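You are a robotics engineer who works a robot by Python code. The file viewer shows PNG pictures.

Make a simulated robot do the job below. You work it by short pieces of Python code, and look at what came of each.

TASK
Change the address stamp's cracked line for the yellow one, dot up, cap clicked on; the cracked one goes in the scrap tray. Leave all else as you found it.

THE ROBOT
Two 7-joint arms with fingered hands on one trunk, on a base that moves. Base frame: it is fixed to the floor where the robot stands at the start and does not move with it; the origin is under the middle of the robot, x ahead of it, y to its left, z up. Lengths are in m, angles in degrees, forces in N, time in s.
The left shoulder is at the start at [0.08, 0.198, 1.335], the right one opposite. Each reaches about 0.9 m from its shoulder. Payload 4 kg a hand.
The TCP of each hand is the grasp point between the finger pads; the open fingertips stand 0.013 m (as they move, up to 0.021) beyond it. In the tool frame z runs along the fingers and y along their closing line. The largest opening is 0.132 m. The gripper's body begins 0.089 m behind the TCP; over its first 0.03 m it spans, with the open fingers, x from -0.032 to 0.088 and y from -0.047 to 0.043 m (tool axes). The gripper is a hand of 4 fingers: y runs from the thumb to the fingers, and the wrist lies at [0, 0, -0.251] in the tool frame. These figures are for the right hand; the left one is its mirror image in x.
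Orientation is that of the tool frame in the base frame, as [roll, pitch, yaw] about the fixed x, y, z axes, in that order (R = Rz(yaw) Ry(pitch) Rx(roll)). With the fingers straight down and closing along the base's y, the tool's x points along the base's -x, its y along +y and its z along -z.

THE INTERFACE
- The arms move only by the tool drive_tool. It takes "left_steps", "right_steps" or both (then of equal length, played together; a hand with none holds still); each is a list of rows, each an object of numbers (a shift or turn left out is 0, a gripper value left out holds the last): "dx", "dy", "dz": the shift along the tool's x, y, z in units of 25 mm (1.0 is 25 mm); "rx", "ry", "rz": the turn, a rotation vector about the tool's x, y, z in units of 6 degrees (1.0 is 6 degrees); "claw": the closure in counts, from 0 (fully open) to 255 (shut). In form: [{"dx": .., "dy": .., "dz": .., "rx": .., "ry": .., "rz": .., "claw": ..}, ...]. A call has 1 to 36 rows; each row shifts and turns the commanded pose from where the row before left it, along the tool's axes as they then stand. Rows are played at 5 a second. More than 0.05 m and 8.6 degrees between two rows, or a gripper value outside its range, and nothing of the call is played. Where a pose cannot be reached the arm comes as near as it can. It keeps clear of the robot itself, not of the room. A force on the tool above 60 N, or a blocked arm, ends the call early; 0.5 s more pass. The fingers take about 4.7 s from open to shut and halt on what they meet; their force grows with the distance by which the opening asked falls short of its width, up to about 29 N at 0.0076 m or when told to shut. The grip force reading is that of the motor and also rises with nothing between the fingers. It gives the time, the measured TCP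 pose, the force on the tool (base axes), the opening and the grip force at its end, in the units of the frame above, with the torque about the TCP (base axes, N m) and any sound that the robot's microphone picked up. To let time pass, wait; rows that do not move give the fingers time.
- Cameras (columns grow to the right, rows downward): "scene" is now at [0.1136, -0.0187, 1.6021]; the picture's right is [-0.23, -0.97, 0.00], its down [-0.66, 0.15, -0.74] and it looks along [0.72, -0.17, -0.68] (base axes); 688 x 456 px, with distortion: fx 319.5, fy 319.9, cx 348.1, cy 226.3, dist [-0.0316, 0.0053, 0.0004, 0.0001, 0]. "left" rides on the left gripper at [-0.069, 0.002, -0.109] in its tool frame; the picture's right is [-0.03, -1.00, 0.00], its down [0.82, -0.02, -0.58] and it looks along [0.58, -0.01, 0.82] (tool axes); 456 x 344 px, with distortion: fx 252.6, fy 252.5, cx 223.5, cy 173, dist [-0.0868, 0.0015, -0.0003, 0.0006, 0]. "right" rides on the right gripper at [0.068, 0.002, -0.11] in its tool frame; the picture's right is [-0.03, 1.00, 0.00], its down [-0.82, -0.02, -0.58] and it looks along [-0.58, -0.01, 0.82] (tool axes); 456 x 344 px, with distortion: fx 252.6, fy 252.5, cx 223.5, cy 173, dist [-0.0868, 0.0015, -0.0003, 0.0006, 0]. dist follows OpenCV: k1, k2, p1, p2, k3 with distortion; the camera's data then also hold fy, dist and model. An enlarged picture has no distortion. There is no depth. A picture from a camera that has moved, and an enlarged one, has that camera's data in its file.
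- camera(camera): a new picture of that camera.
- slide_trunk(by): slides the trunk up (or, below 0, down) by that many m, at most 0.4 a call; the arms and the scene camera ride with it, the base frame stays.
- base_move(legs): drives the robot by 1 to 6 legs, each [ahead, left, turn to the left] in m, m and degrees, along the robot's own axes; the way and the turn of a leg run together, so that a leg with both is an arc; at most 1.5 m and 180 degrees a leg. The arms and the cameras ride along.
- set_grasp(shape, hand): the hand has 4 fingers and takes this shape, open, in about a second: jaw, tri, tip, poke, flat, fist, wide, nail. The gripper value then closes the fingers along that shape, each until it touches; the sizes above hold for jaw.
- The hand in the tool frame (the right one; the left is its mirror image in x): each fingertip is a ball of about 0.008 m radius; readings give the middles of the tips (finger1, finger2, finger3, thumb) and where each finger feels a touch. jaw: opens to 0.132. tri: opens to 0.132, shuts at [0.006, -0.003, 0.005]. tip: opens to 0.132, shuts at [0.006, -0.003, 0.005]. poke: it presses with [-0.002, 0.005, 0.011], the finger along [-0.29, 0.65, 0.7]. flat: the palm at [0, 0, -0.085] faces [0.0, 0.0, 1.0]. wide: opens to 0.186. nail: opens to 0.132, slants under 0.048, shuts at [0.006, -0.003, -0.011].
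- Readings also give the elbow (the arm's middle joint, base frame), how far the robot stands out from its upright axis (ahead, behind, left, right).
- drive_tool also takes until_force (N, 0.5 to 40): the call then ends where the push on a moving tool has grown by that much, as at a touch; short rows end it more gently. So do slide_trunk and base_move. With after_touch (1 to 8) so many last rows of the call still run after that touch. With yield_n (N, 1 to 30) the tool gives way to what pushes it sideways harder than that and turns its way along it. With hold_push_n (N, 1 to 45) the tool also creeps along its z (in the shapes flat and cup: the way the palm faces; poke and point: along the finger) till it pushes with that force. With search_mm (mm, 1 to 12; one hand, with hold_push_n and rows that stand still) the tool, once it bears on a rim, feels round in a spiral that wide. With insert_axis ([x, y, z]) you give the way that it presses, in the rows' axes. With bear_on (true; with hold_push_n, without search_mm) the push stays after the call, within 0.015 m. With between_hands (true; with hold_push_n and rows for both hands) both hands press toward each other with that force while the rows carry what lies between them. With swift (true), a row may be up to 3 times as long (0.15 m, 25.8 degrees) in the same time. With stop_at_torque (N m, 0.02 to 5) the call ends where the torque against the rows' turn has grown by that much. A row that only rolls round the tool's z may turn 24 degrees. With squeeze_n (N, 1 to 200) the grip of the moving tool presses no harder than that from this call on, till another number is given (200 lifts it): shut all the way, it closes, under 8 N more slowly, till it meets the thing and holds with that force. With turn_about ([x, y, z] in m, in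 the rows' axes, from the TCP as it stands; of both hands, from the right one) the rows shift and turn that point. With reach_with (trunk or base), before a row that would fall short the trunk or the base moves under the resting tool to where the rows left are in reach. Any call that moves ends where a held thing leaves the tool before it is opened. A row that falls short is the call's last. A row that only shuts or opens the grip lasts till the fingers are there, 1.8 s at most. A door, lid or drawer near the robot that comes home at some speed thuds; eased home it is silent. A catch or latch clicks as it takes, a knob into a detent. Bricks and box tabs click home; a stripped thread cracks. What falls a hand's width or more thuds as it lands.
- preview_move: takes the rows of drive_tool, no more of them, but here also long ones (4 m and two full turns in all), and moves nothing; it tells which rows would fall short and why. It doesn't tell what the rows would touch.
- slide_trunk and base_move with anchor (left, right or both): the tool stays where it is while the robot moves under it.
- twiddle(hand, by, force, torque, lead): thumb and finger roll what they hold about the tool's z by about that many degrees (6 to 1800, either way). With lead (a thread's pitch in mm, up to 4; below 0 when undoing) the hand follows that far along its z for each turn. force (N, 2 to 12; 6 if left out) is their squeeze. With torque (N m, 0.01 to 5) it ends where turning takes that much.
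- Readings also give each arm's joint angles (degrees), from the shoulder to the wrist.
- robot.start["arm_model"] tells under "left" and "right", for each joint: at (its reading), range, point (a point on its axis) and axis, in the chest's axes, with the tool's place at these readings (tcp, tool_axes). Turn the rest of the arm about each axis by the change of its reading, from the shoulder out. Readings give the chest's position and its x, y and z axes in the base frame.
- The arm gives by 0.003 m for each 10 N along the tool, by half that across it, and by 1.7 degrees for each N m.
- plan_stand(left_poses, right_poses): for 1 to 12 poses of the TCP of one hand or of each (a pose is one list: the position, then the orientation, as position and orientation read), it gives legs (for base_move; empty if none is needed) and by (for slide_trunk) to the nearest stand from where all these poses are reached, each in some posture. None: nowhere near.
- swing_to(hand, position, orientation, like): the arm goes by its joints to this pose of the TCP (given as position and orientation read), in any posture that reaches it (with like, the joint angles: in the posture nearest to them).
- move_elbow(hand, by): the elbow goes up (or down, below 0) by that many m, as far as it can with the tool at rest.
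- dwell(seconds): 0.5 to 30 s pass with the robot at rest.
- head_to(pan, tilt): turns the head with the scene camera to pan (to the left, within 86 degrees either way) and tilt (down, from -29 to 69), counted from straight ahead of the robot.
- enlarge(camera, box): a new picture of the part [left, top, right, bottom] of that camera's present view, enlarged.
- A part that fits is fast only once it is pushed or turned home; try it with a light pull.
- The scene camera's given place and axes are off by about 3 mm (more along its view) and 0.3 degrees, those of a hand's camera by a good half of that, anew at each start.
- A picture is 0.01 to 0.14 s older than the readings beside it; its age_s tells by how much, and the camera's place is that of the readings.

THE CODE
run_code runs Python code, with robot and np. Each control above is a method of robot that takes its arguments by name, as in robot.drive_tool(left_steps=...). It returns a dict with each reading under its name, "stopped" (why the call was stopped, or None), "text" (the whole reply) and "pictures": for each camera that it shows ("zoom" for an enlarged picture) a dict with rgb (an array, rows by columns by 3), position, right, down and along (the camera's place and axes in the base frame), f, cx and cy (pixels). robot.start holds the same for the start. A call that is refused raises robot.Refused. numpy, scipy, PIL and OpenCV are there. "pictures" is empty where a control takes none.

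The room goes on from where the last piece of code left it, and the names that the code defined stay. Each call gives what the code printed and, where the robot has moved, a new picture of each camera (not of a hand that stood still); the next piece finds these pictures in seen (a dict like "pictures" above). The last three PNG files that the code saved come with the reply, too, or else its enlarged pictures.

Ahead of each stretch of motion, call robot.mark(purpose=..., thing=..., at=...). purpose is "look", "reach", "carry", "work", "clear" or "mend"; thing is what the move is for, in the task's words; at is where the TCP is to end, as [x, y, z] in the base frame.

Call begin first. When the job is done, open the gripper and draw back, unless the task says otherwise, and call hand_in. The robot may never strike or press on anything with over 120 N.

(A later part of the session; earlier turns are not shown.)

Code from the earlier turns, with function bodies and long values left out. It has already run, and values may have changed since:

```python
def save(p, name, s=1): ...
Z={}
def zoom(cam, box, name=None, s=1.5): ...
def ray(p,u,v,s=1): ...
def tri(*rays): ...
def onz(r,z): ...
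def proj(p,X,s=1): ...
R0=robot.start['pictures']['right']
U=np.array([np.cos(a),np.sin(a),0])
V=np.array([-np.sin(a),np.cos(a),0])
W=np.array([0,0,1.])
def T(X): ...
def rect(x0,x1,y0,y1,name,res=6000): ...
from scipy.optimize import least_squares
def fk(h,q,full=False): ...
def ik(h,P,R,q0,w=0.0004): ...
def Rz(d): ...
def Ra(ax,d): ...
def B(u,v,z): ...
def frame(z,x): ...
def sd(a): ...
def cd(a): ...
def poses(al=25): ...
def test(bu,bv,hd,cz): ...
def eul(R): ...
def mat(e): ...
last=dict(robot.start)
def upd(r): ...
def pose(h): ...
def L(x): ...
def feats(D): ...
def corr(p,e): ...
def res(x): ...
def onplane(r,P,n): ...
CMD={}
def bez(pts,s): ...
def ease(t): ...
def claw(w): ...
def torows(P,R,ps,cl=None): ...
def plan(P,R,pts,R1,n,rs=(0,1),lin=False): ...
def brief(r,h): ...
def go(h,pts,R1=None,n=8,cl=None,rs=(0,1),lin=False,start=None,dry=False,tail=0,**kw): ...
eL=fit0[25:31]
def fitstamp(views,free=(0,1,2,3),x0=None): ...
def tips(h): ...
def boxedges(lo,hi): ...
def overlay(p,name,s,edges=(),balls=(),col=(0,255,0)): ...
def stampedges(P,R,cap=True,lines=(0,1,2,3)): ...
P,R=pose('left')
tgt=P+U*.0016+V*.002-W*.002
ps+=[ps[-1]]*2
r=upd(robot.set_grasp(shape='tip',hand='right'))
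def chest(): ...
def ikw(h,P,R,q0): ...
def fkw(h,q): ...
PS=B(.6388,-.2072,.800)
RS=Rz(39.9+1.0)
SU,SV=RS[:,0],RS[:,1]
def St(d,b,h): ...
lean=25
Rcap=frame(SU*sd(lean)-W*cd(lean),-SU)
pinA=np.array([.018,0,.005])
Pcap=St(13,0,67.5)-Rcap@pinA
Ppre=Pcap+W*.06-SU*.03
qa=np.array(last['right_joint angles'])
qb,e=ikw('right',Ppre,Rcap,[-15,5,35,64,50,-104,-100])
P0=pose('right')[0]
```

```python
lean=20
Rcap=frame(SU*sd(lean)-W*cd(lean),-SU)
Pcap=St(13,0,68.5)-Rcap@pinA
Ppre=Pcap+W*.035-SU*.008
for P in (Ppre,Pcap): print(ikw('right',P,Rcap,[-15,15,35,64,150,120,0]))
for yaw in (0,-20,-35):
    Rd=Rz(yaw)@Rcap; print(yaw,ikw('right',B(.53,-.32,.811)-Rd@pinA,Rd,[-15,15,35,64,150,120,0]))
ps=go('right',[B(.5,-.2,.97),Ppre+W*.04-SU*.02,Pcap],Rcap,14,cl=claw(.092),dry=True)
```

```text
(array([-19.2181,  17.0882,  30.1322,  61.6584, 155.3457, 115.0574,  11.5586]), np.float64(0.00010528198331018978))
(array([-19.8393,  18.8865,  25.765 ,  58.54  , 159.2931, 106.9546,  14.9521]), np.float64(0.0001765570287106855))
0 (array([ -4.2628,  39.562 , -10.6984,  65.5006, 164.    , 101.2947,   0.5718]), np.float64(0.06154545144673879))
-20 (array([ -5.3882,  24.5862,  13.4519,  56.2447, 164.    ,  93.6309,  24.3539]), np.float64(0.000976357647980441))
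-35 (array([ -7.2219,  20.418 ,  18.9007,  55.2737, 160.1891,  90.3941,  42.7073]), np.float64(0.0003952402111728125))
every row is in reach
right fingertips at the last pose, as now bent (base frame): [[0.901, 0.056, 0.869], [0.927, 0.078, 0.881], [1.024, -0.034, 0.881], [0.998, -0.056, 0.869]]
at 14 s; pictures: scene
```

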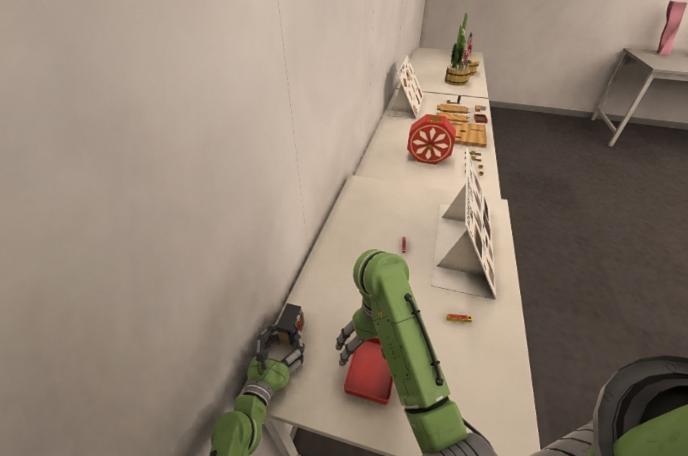

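```python
robot.mark(purpose='reach',thing='cap',at=L(Pcap))
r=go('right',[B(.47,-.215,.955),Ppre+W*.04-SU*.03,Ppre],Rcap,13,cl=claw(.092),rs=(0,.95))
print([T(t) for t in tips('right')])
zoom('right',[60,60,400,320],'capR0',3)
zoom('left',[60,0,400,220],'capL0',3)
```

```text
right t 17.4 stopped None T [ 0.6307 -0.2064  0.9155] F [0.6, -0.5, -0.4] Tq [-0.02, 0.0, 0.02] w 0.0898 grip 0.0 q [-19.2, 14.4, 34.9, 59.0, 155.8, 114.3, 11.6]
   err mm (u,v,z) [-2.3532  0.9159  1.1452] deg [0.1862 0.1033 0.0682]
   tips [[0.0178, 0.0536, 0.0053], [-0.0176, 0.0534, 0.0051], [-0.018, -0.0529, 0.005], [0.0174, -0.0545, 0.0053]]
    {'left_touch': [[-0.0183, 0.023, 0.0048], [0.0189, 0.0231, 0.0043], [0.0181, -0.022, 0.0036], [-0.0183, -0.022, 0.0042]], "right joints allow a turn about the tool's z of": [160.0, -180.0]}
[array([ 0.6147, -0.153 ,  0.9046]), array([ 0.6479, -0.1527,  0.9169]), array([ 0.6503, -0.2589,  0.9168]), array([ 0.6171, -0.2611,  0.9044])]
at 17 s; pictures: scene, right, capR0.png, capL0.png
```

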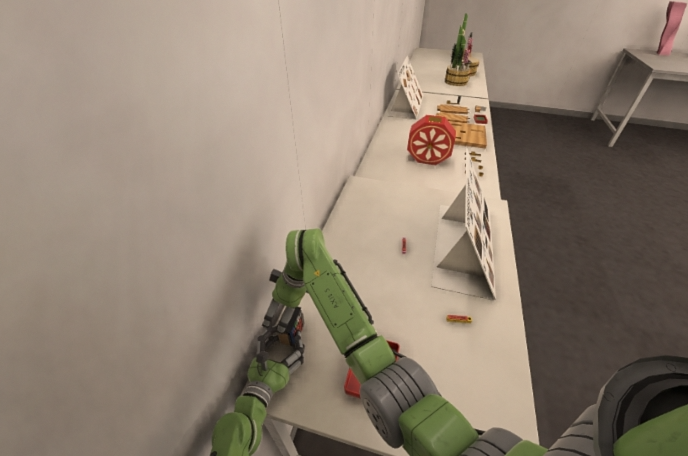

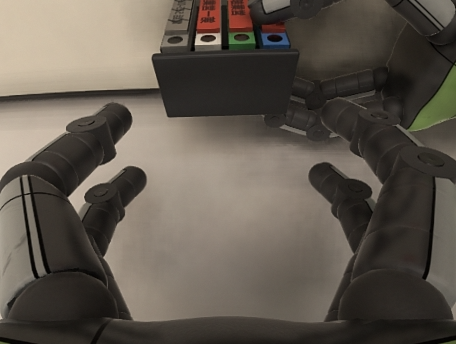

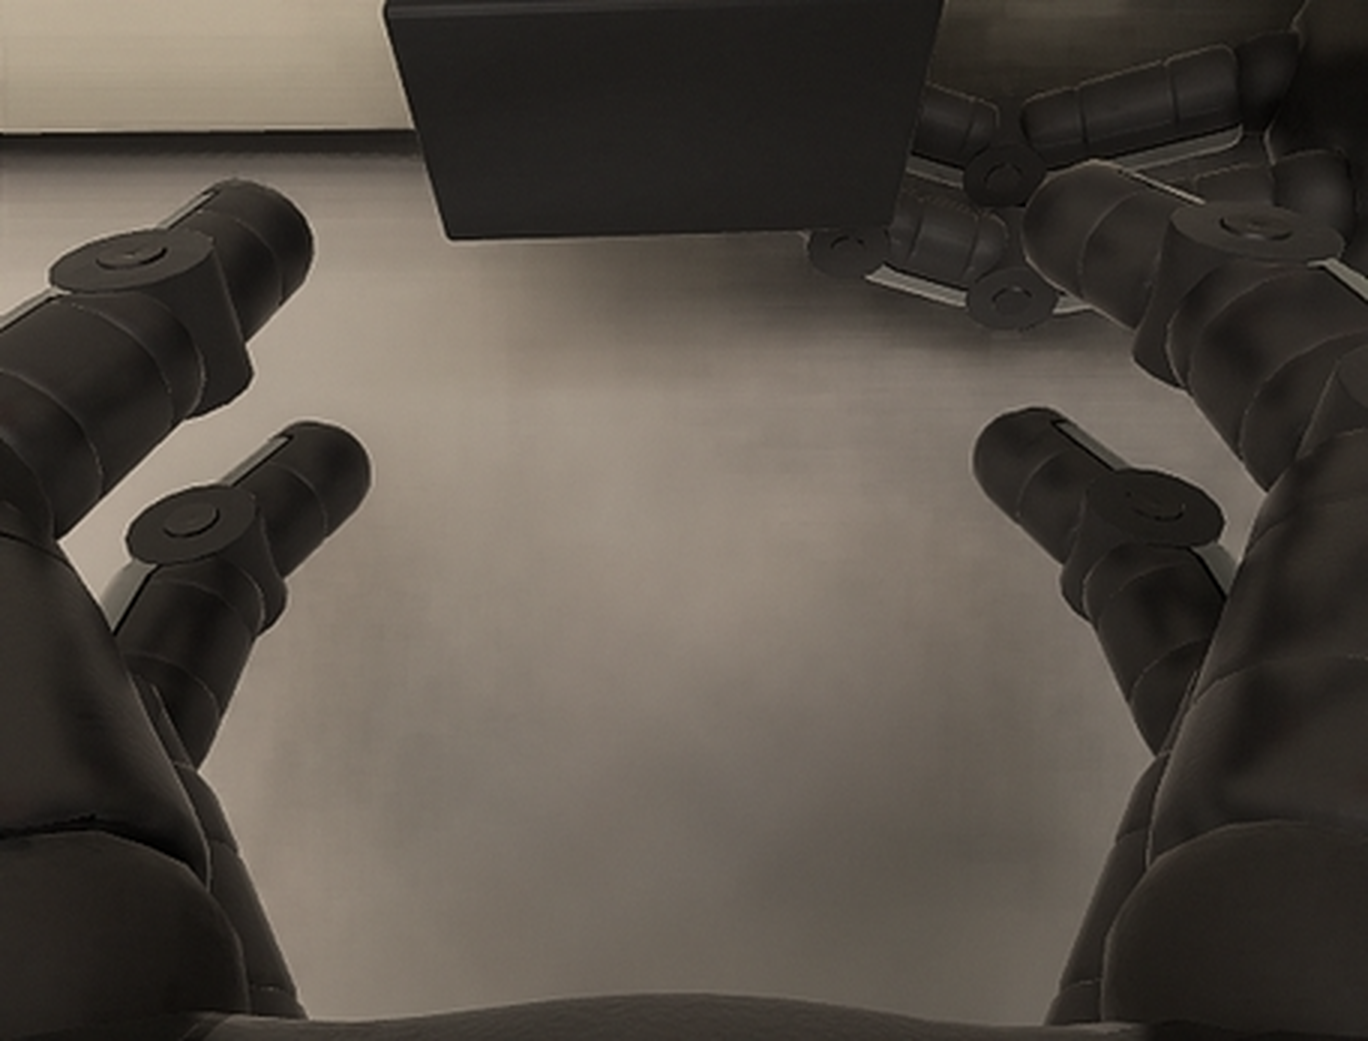

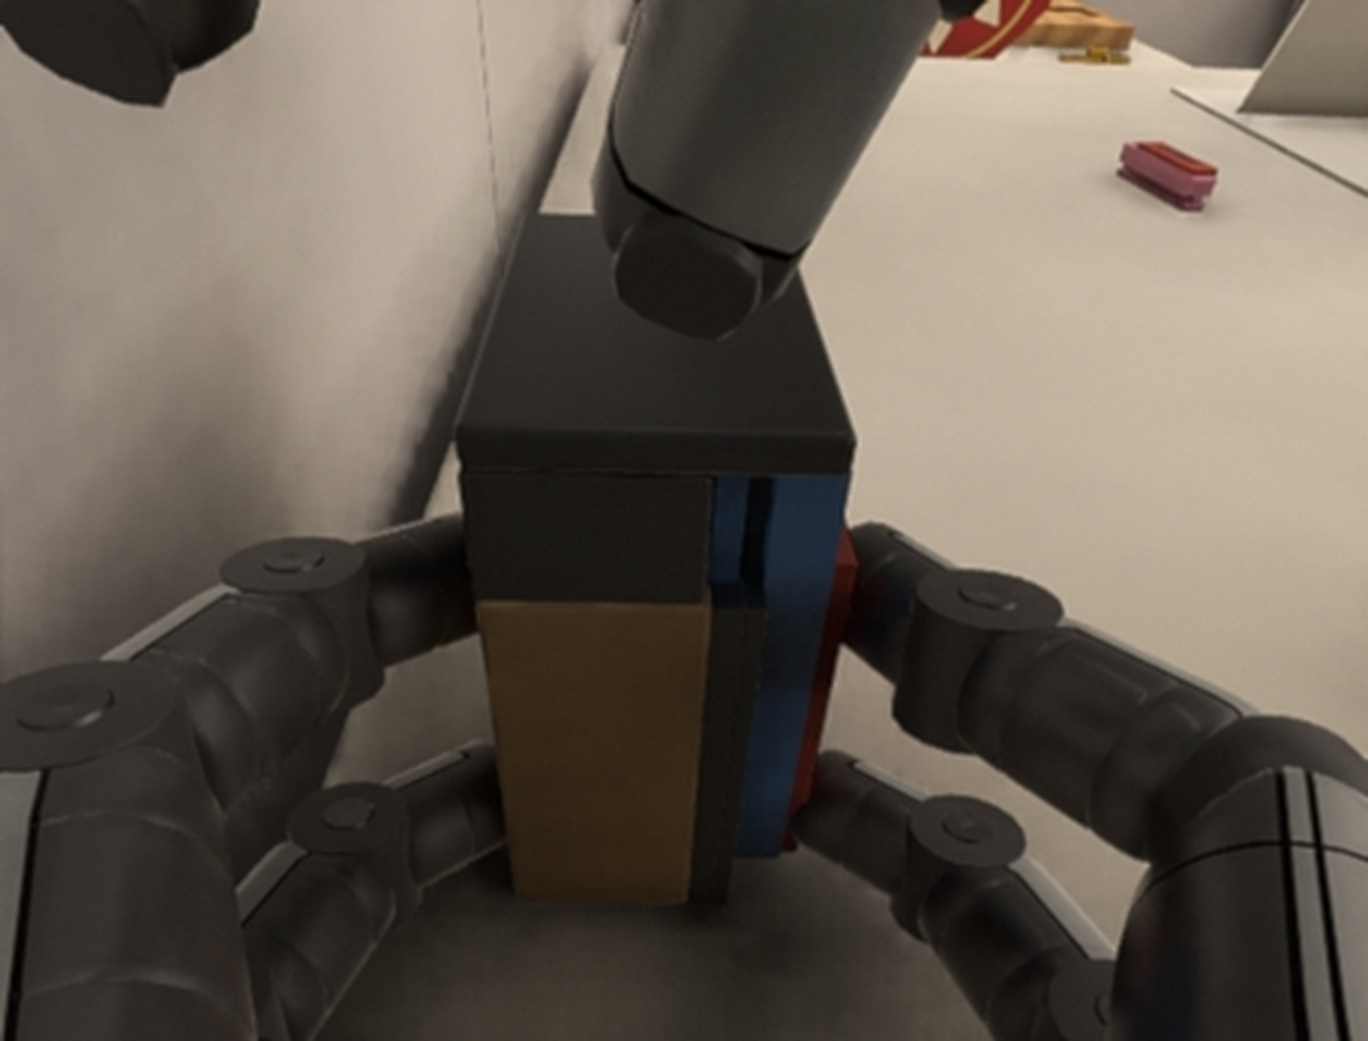

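```python
print(T(pose('left')[0]),last['left_ft_force'],last['chest position'],last['chest axes'])
zoom('right',[135,0,315,130],'capR1',3)
overlay(Z['capR1'],'ov',3,stampedges(PS,RS,lines=(0,3)),tips('left'))
overlay(Z['capR0'],'ov2',3,[],tips('right'))
```

```text
[ 0.6146 -0.1767  0.8334] [0.4, -0.7, 0.4] [0.3952, 0.1804, 1.3371] [[0.9318, -0.3631, -0.0021], [0.3631, 0.9318, -0.0004], [0.0021, -0.0004, 1.0]]
at 17 s; pictures: capR1.png, ov.png, ov2.png
```

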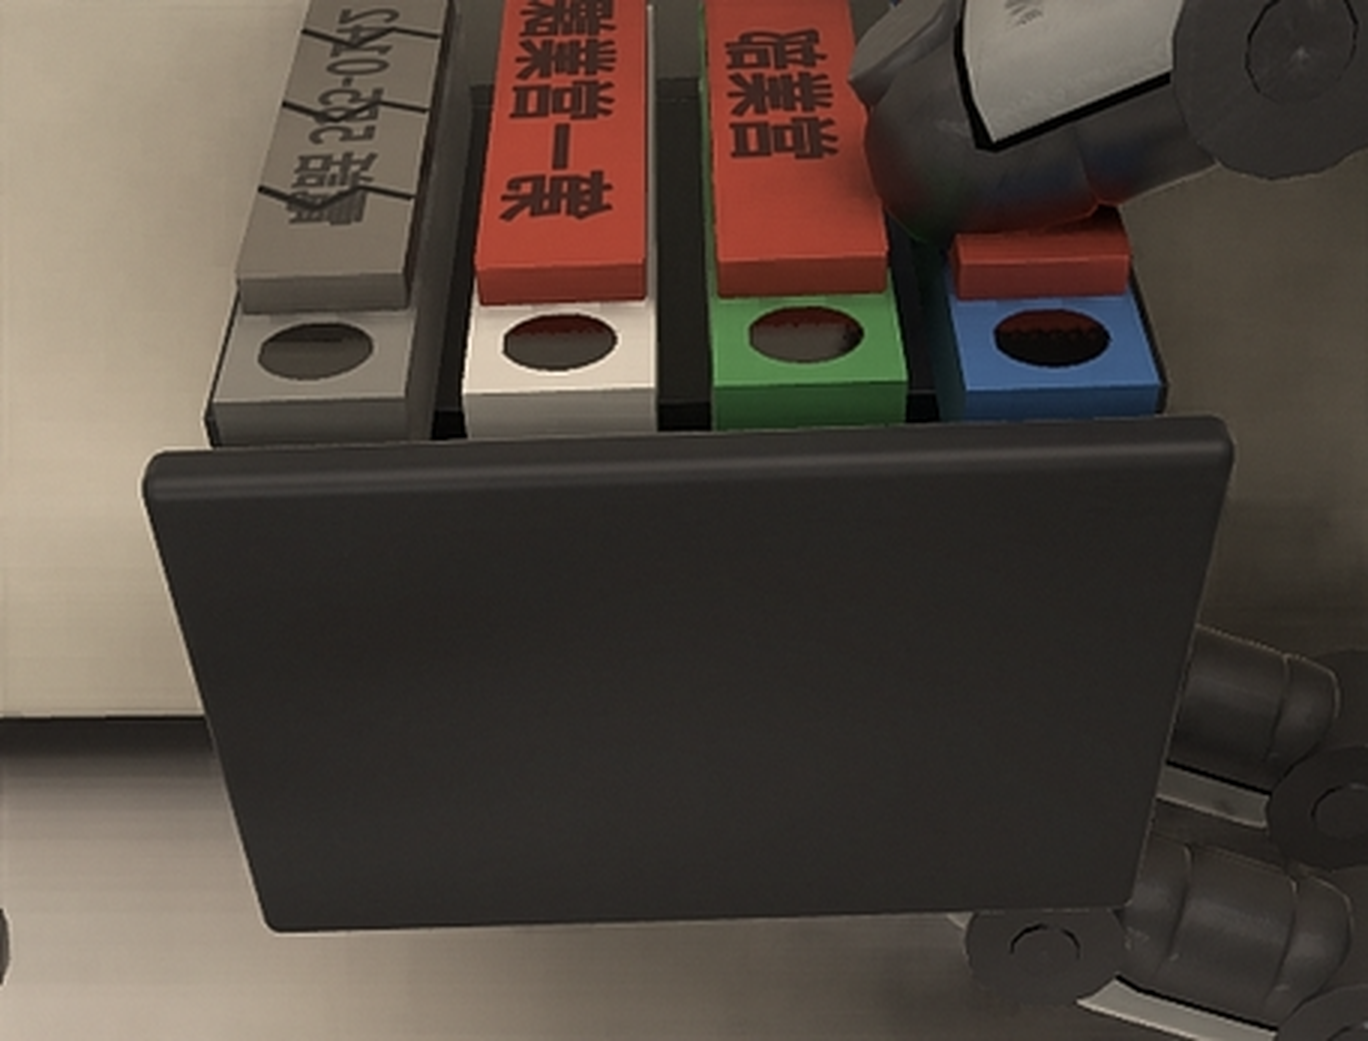

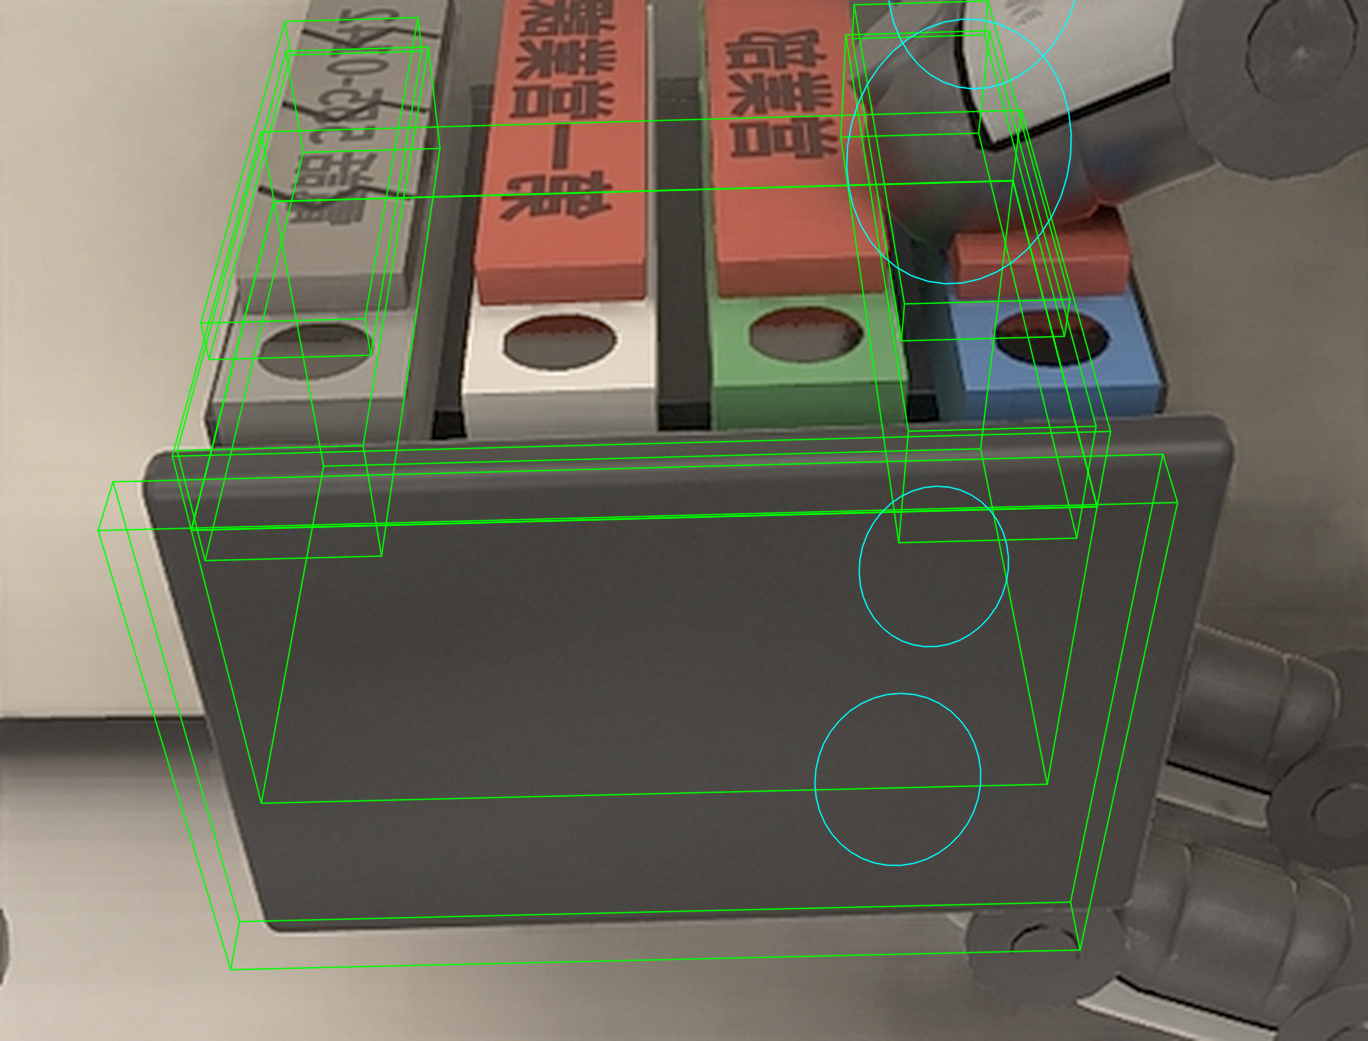

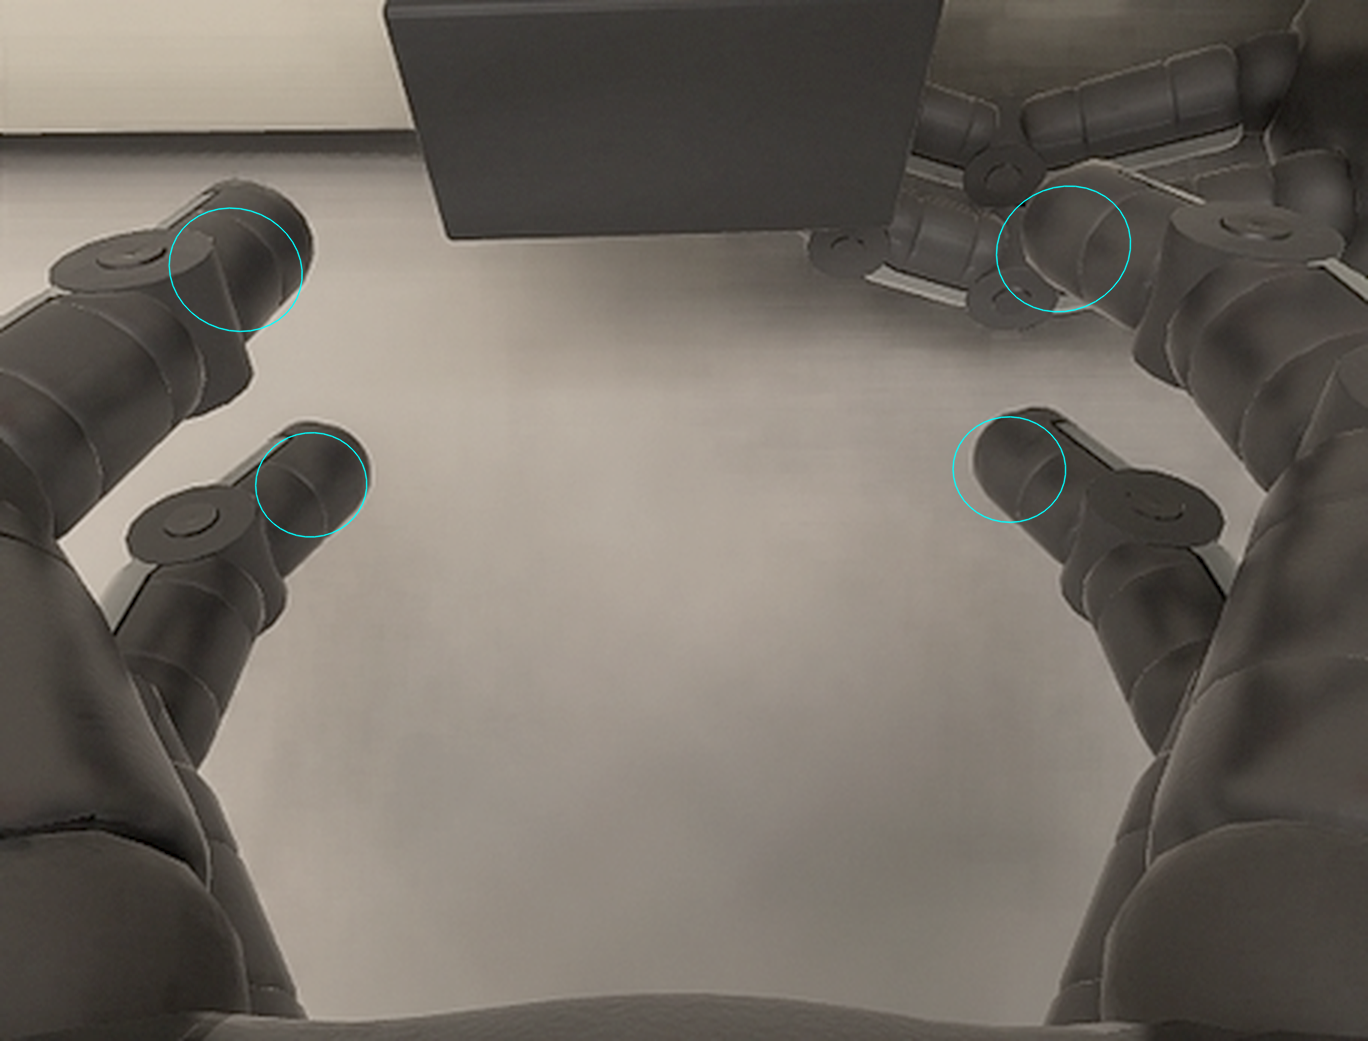

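```python
P,R=pose('right'); p=Z['capR0']
print(R.T@(p['position']-P), R.T@p['along'],R.T@p['right'])
P0_,R0_=np.array(robot.start['right_position']),mat(robot.start['right_orientation']); print(R0_.T@(R0['position']-P0_),R0_.T@R0['along'],R0_.T@R0['right'])
tp=np.array([[.018,.0536,.005],[-.018,.0536,.005],[-.018,-.0536,.005],[.018,-.0536,.005]]); uv=np.array([(1088,223),(1029,459),(317,473),(249,242)])
s=least_squares(lambda e:np.r_[(proj(corr(p,e),P+tp@R.T,3)-uv).ravel()/3,e/np.array([1.5,1.5,2,.15,.15,.15])],np.zeros(6)); eR=s.x; print(eR,s.fun)
ob=dict(d3=(315,352),d2=(559,342),d1=(805,334),d0=(1051,338),gtr=(213,403),btl=(1161,384),btr=(965,391),grtr=(237,277),brtl=(1130,254),brtr=(958,262))
Pr,Rr=fitstamp([(corr(Z['capR1'],eR),3,ob)])
fitstamp([(Z['capR1'],3,ob)])
overlay(corr(Z['capR1'],eR),'ov',3,stampedges(Pr,Rr,lines=(0,3)),tips('left'))
```

```text
[ 0.0679  0.0023 -0.1089] [-0.576  -0.0145  0.8173] [-0.0236  0.9997  0.0011]
[ 0.0681  0.0027 -0.1087] [-0.5769 -0.0145  0.8166] [-0.0261  0.9997 -0.0006]
[-1.9746  2.249   2.5713 -0.0258 -0.057   0.0142] [-0.01    1.0418  0.2044 -0.8666 -0.6475 -1.0772  0.0475  0.9956 -1.3164  1.4993  1.2856 -0.1717 -0.3801  0.0943]
fit [ 638.5459 -206.2098  801.4457    0.5683    0.        0.    ] rms px 3.36
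fit [ 635.0996 -204.0759  801.0685    0.6129    0.        0.    ] rms px 3.36
at 17 s; pictures: ov.png
```

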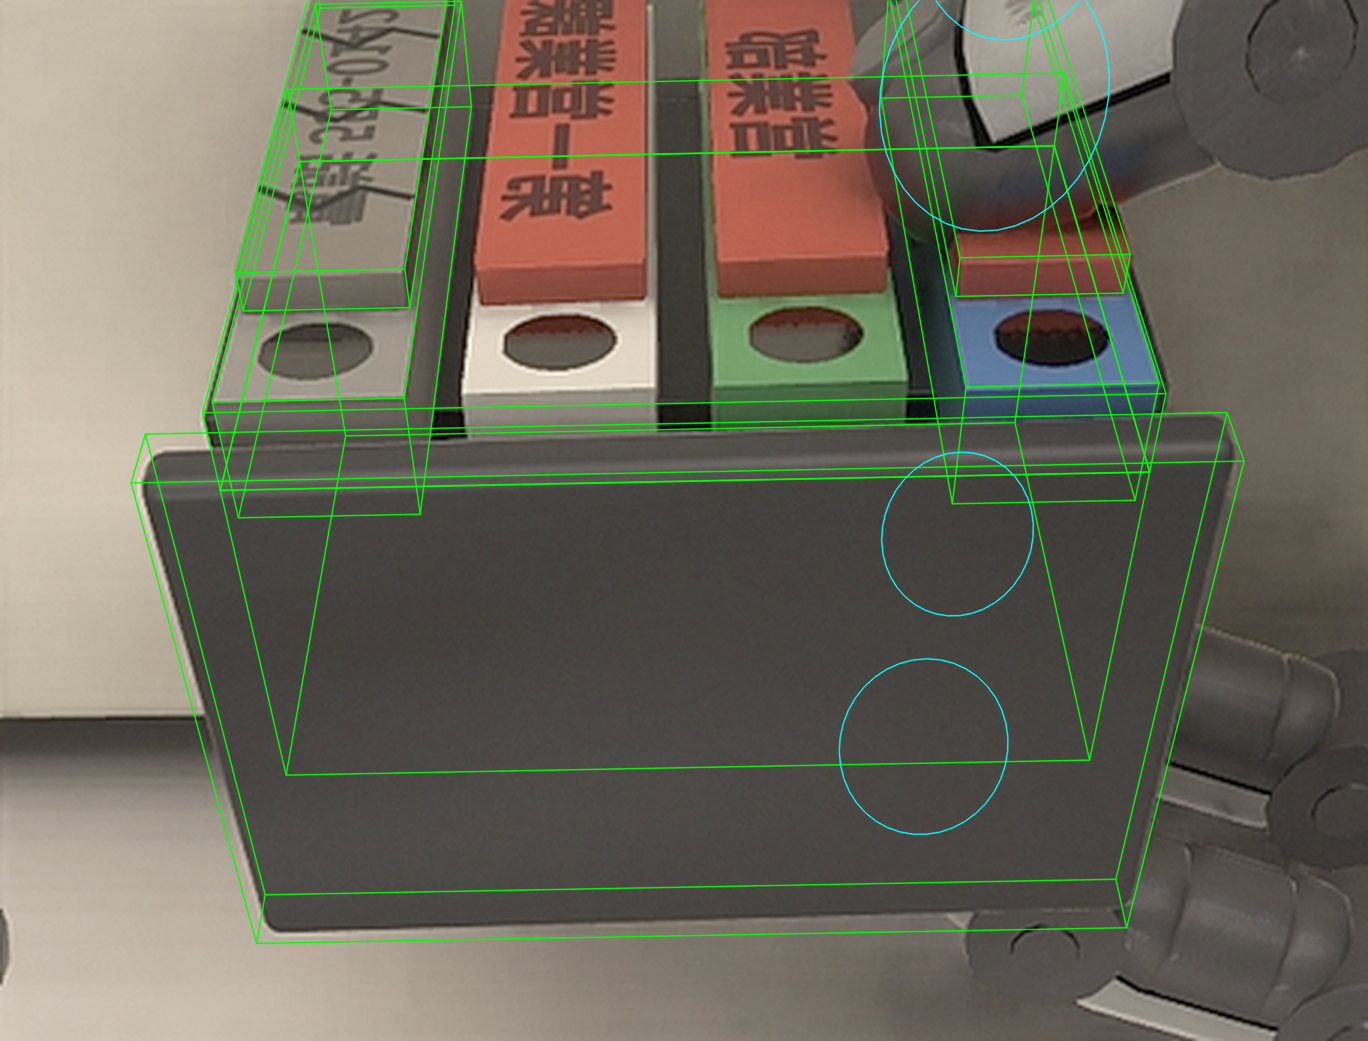

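```python
PS=B(.6386,-.2065,.8008); RS=Rz(39.9+.7); SU,SV=RS[:,0],RS[:,1]
Rcap=frame(SU*sd(lean)-W*cd(lean),-SU)
Pcap=St(13.5,0,68.5)-Rcap@pinA
P,R=pose('right')
r=go('right',[Pcap+W*.022,Pcap],Rcap,7,cl=claw(.086),until_force=4)
print([1000*RS.T@(t-PS) for t in tips('right')])
zoom('right',[100,0,350,190],'capR2',3)
zoom('left',[100,0,350,190],'capL2',3)
```

```text
right t 19.5 stopped None T [ 0.6405 -0.2057  0.8799] F [0.2, 0.1, 0.4] Tq [0.0, -0.01, 0.03] w 0.0828 grip 0.0 q [-20.1, 16.6, 29.5, 56.5, 159.5, 105.7, 15.8]
   err mm (u,v,z) [ 0.1566  0.7564 -0.2548] deg [-0.1907  0.1975  0.0319]
   tips [[0.0184, 0.05, 0.0056], [-0.0184, 0.0497, 0.0046], [-0.0174, -0.0508, 0.005], [0.0184, -0.0495, 0.0046]]
    {'left_touch': [[-0.0174, 0.0229, 0.0038], [0.0185, 0.0238, 0.0043], [0.0179, -0.022, 0.0034], [-0.0178, -0.0226, 0.004]], "right joints allow a turn about the tool's z of": [150.0, -190.0]}
[array([-13.5732,  50.7077,  67.4341]), array([20.7126, 50.471 , 80.8415]), array([ 19.9638, -50.0312,  80.4565]), array([-13.856 , -48.7888,  68.7018])]
at 19 s; pictures: scene, right, capR2.png, capL2.png
```

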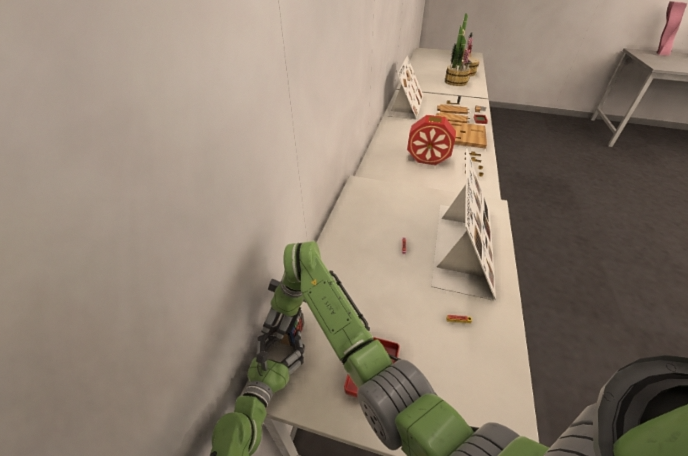

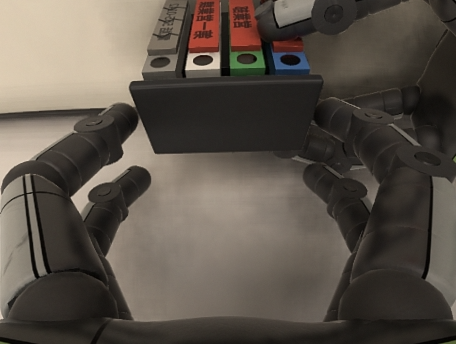

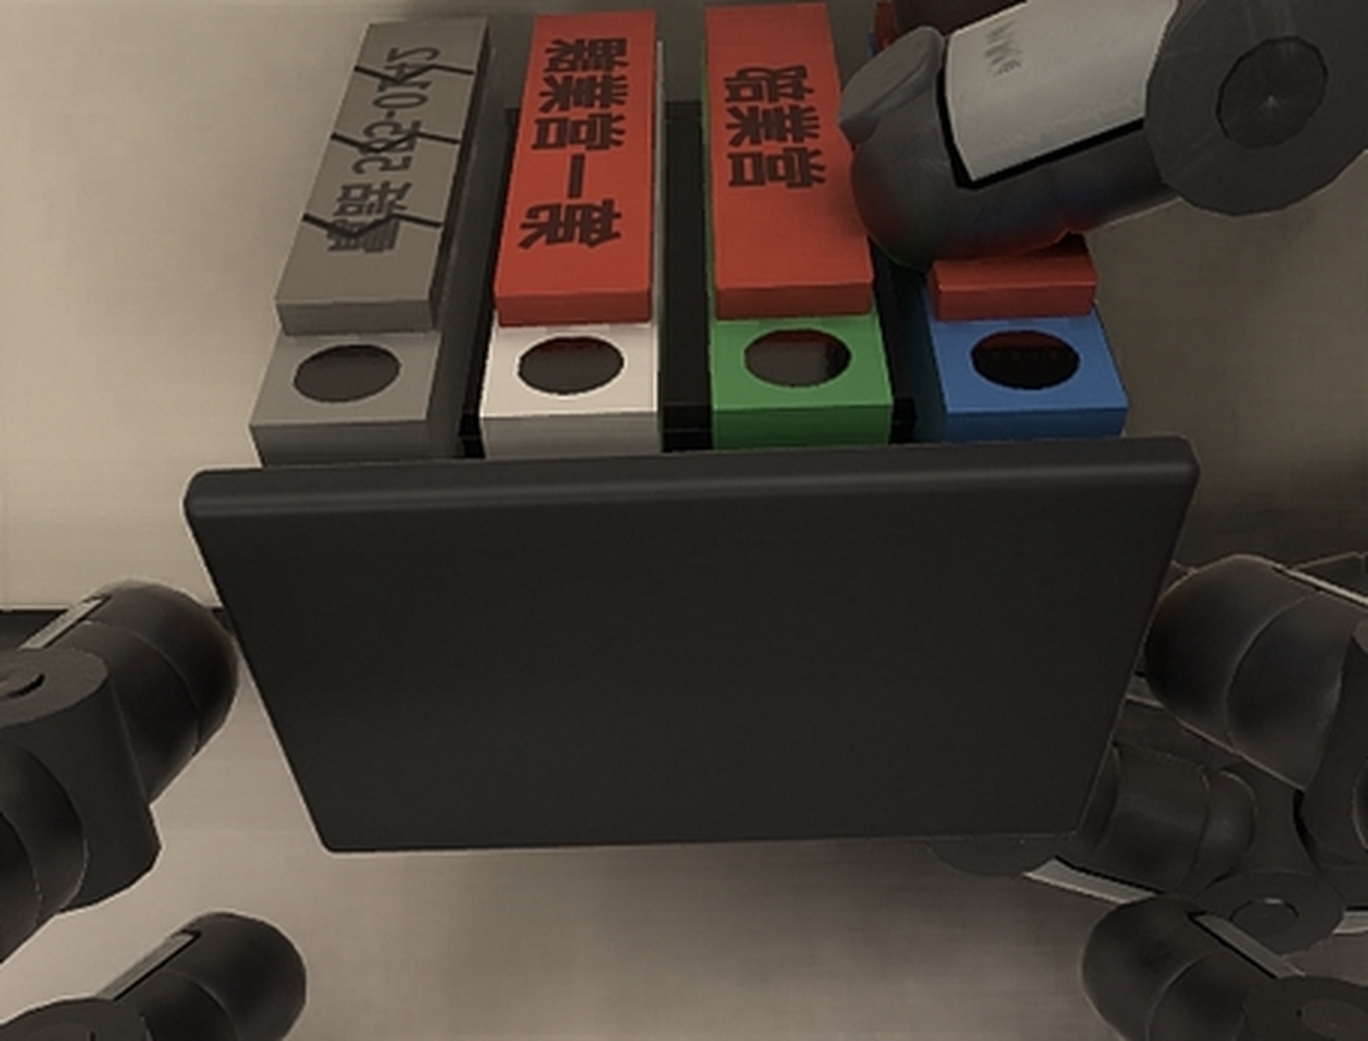

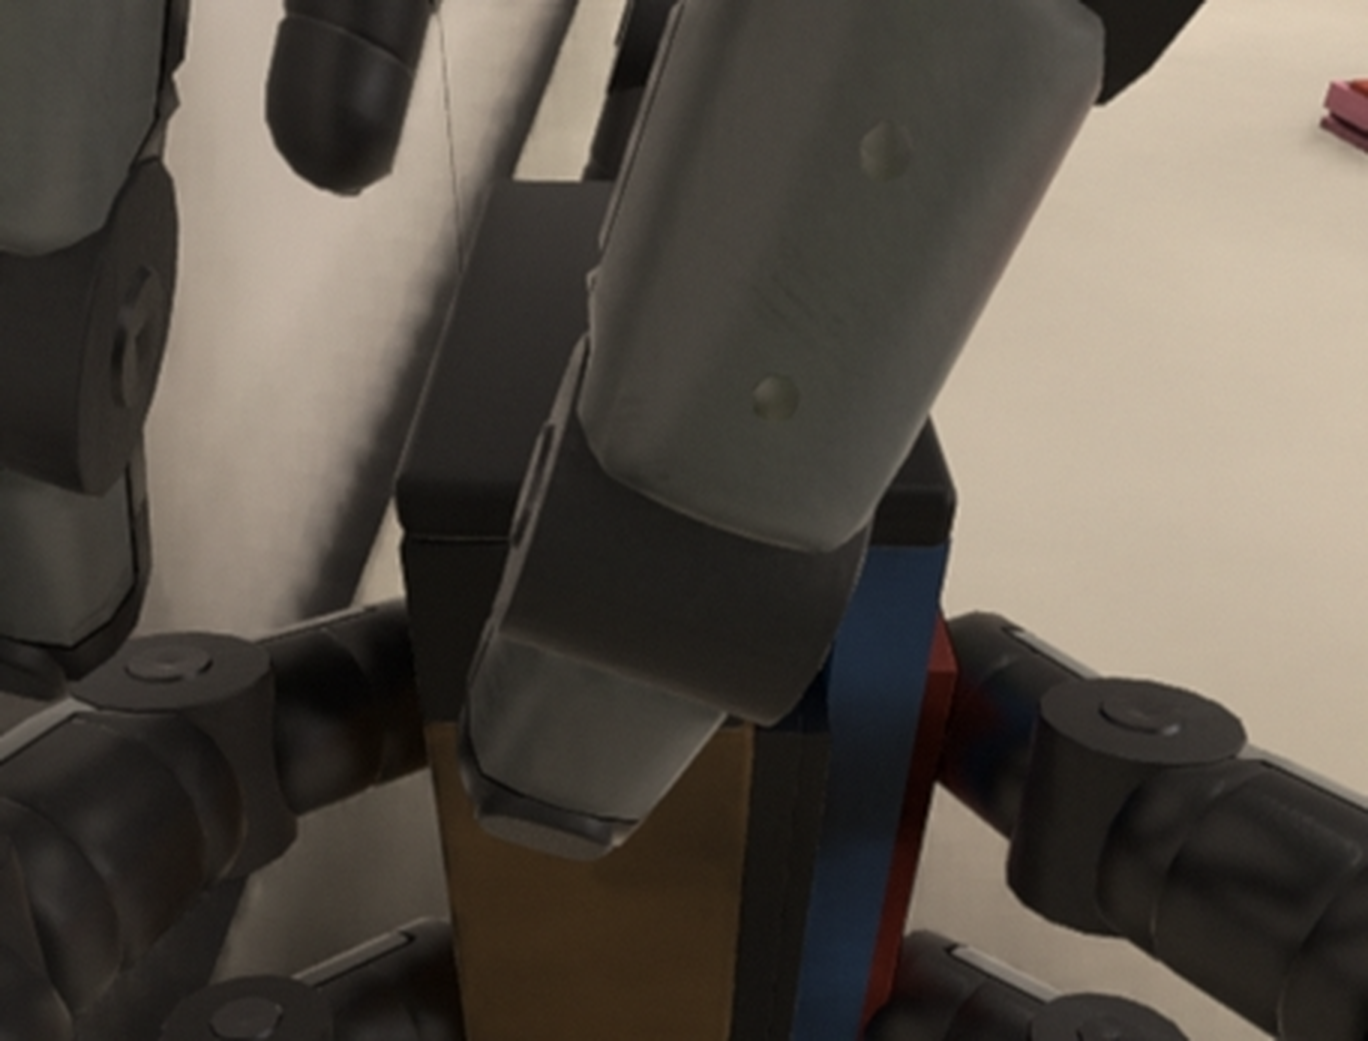

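```python
def grip(h,c,n=3,**kw):
    r=upd(robot.drive_tool(**{h+'_steps':[{'claw':float(c)}]+[{'dx':0.0}]*(n-1)},**kw)); brief(r,h); return r
r=grip('right',claw(.058),n=3,squeeze_n=28)
print([1000*RS.T@(t-PS) for t in tips('right')])
zoom('right',[100,0,350,190],'capR3',3)
zoom('left',[100,0,350,190],'capL3',3)
capPose0=pose('right')
```

```text
right t 21.4 stopped None T [ 0.641  -0.2057  0.8802] F [-3.1, 1.1, 0.3] Tq [0.05, 0.05, -0.02] w 0.0594 grip 2.5 q [-20.1, 16.7, 29.4, 56.4, 159.5, 105.7, 15.9]
   err mm (u,v,z) [0.6559 0.73   0.0452] deg [-0.1905  0.1977 -0.0681]
   tips [[0.018, 0.0426, 0.0062], [-0.018, 0.0258, 0.0049], [-0.0183, -0.0249, 0.0054], [0.0169, -0.0437, 0.0051]]
    {'left_mean force': [0.86, -0.73, -0.04], 'left_touch': [[-0.0182, 0.0231, 0.004], [0.0175, 0.0228, 0.0038], [0.018, -0.0215, 0.0037], [-0.0182, -0.0215, 0.0037]], 'right_mean force': [-1.0, 0.6, 0.24], 'right_touch': [[0.0176, 0.0368, 0.0051], None, None, [0.0182, -0.0364, 0.0055]], "right joints allow a turn about the tool's z of": [150.0, -190.0]}
[array([-12.4162,  43.3   ,  67.3294]), array([20.9953, 26.5046, 80.8023]), array([ 21.3869, -24.1968,  80.6   ]), array([-11.8559, -42.9956,  69.0204])]
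at 21 s; pictures: scene, right, capR3.png, capL3.png
```

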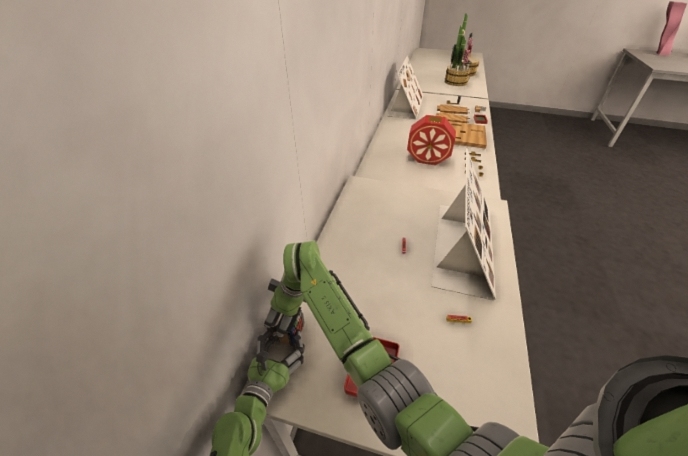

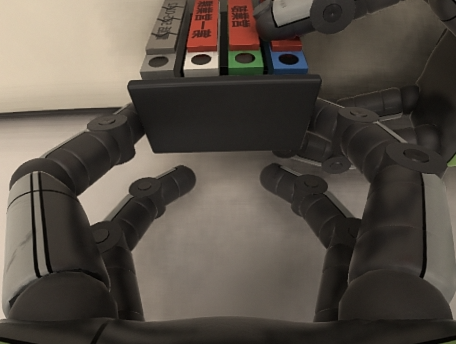

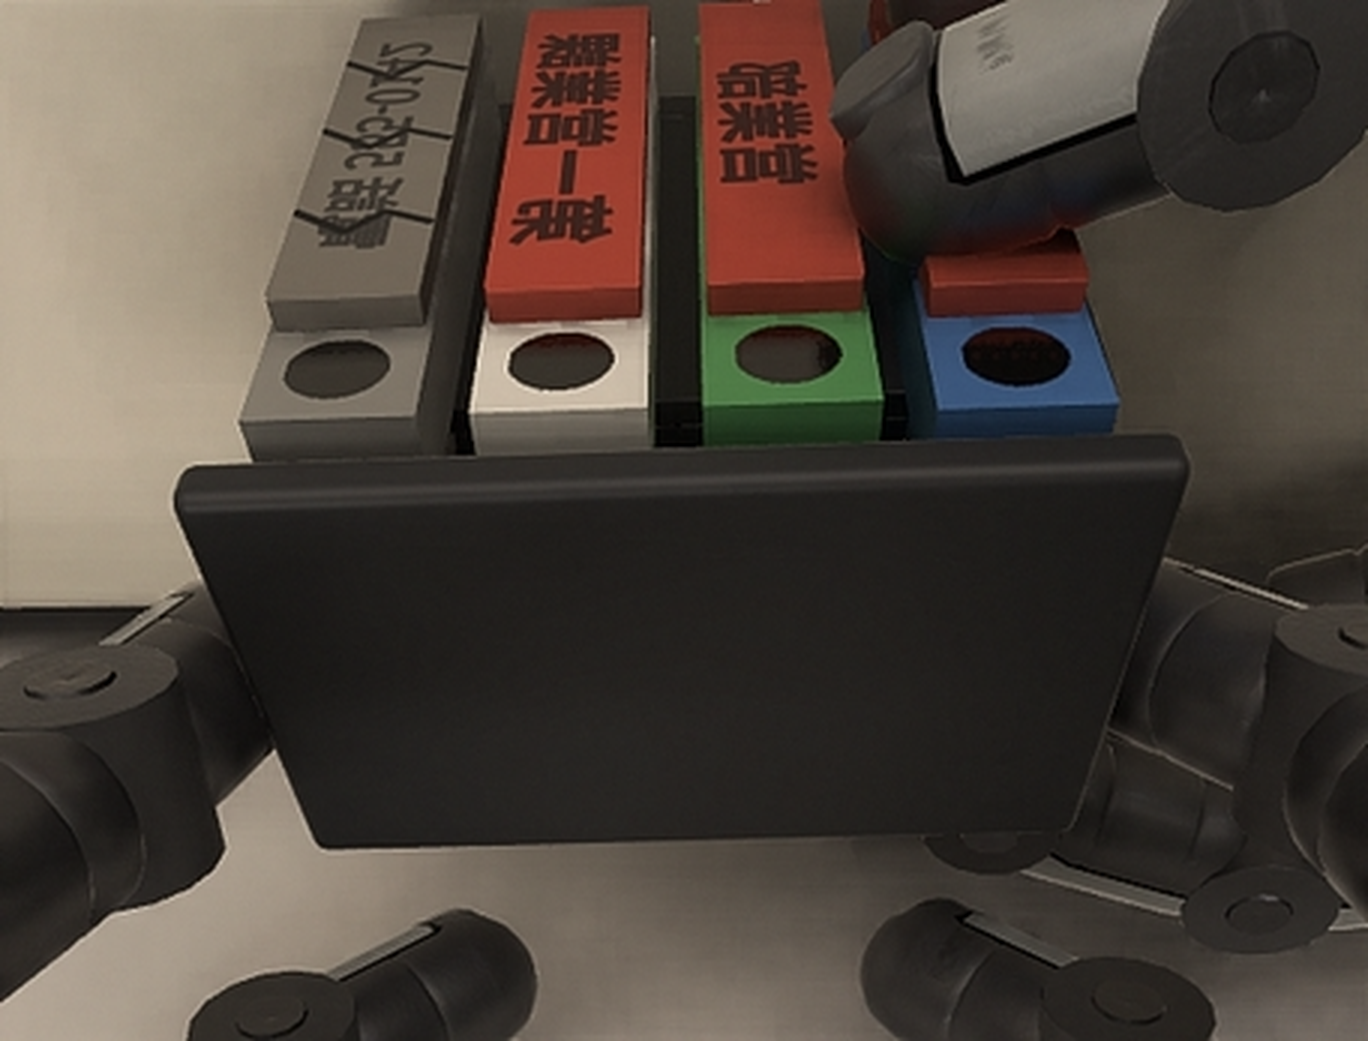

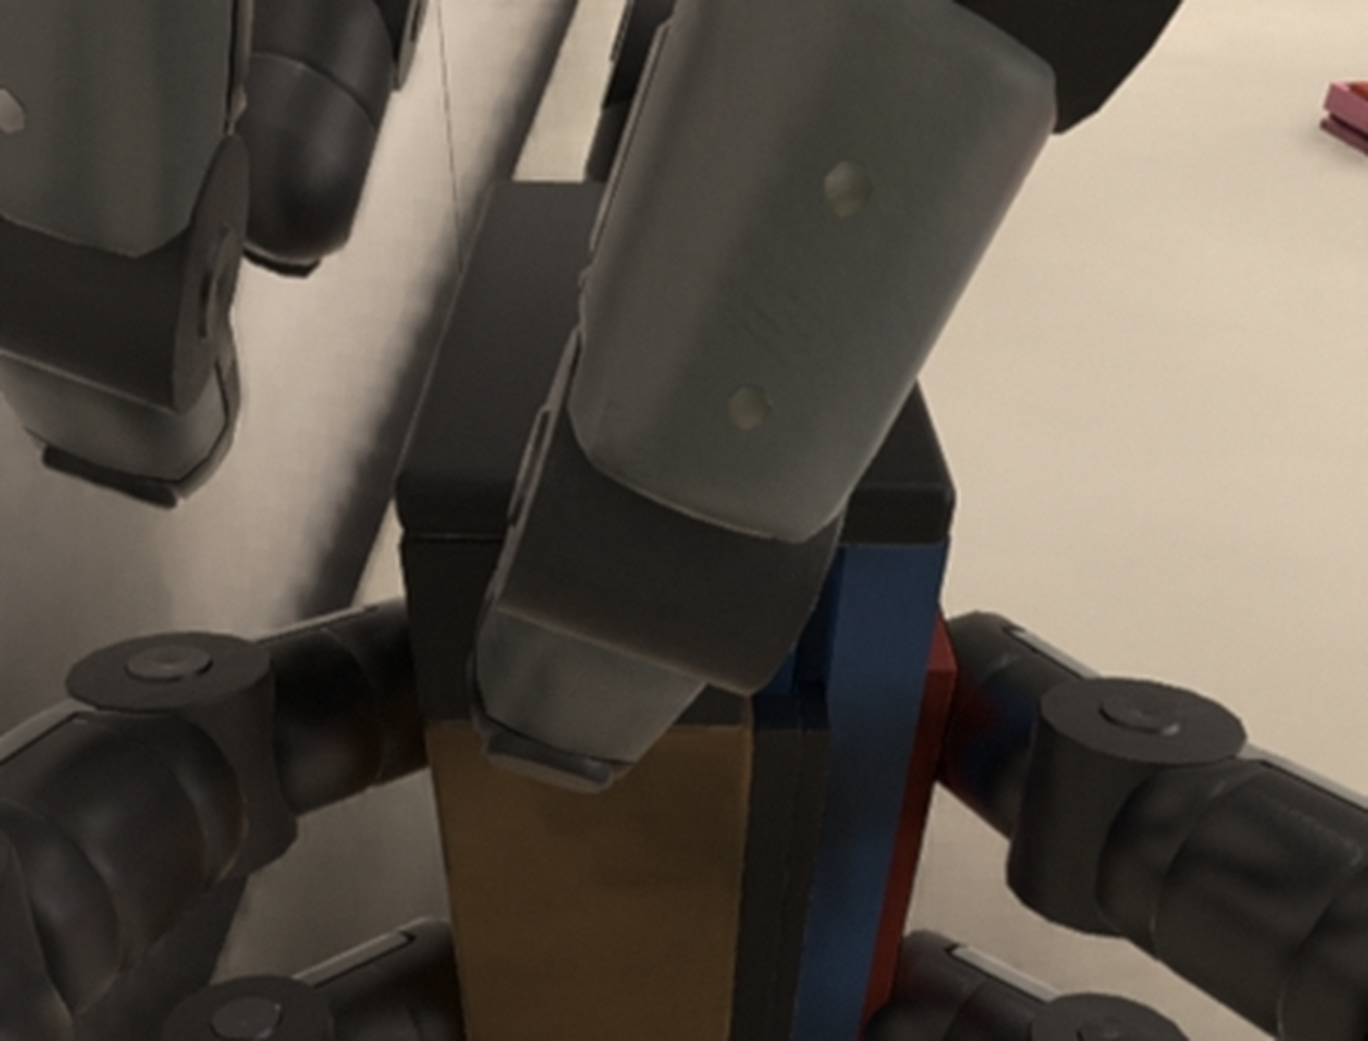

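```python
r=grip('right',255,n=2,squeeze_n=28)
print([1000*RS.T@(t-PS) for t in tips('right')])
zoom('right',[100,0,350,190],'capR3',3)
zoom('left',[100,0,350,190],'capL3',3)
capPose0=pose('right')
```

```text
right t 22.2 stopped None T [ 0.6413 -0.2068  0.8784] F [-1.8, 0.3, 0.4] Tq [0.02, 0.04, 0.05] w 0.0512 grip 28.3 q [-20.1, 16.7, 29.4, 56.3, 159.6, 105.6, 15.9]
   err mm (u,v,z) [ 0.9614 -0.3076 -1.7548] deg [-0.1893  0.0975  0.0318]
   tips [[0.0173, 0.0417, 0.0049], [-0.0182, 0.005, -0.0024], [-0.0177, -0.0045, -0.0027], [0.0182, -0.0408, 0.0056]]
    {'left_mean force': [1.99, -0.55, -0.19], 'left_touch': [[-0.0171, 0.0223, 0.0041], [0.0178, 0.0234, 0.004], [0.0175, -0.0215, 0.0041], [-0.0184, -0.0218, 0.0041]], 'right_mean force': [-2.0, 0.43, 0.49], 'right_touch': [[0.0177, 0.0365, 0.005], None, None, [0.0181, -0.0373, 0.0043]], "right joints allow a turn about the tool's z of": [150.0, -190.0]}
[array([-11.9603,  41.3378,  66.9672]), array([18.9555,  4.7174, 86.0352]), array([18.3885, -4.7825, 86.1783]), array([-12.5224, -41.1652,  66.2734])]
at 22 s; pictures: scene, right, capR3.png, capL3.png
```

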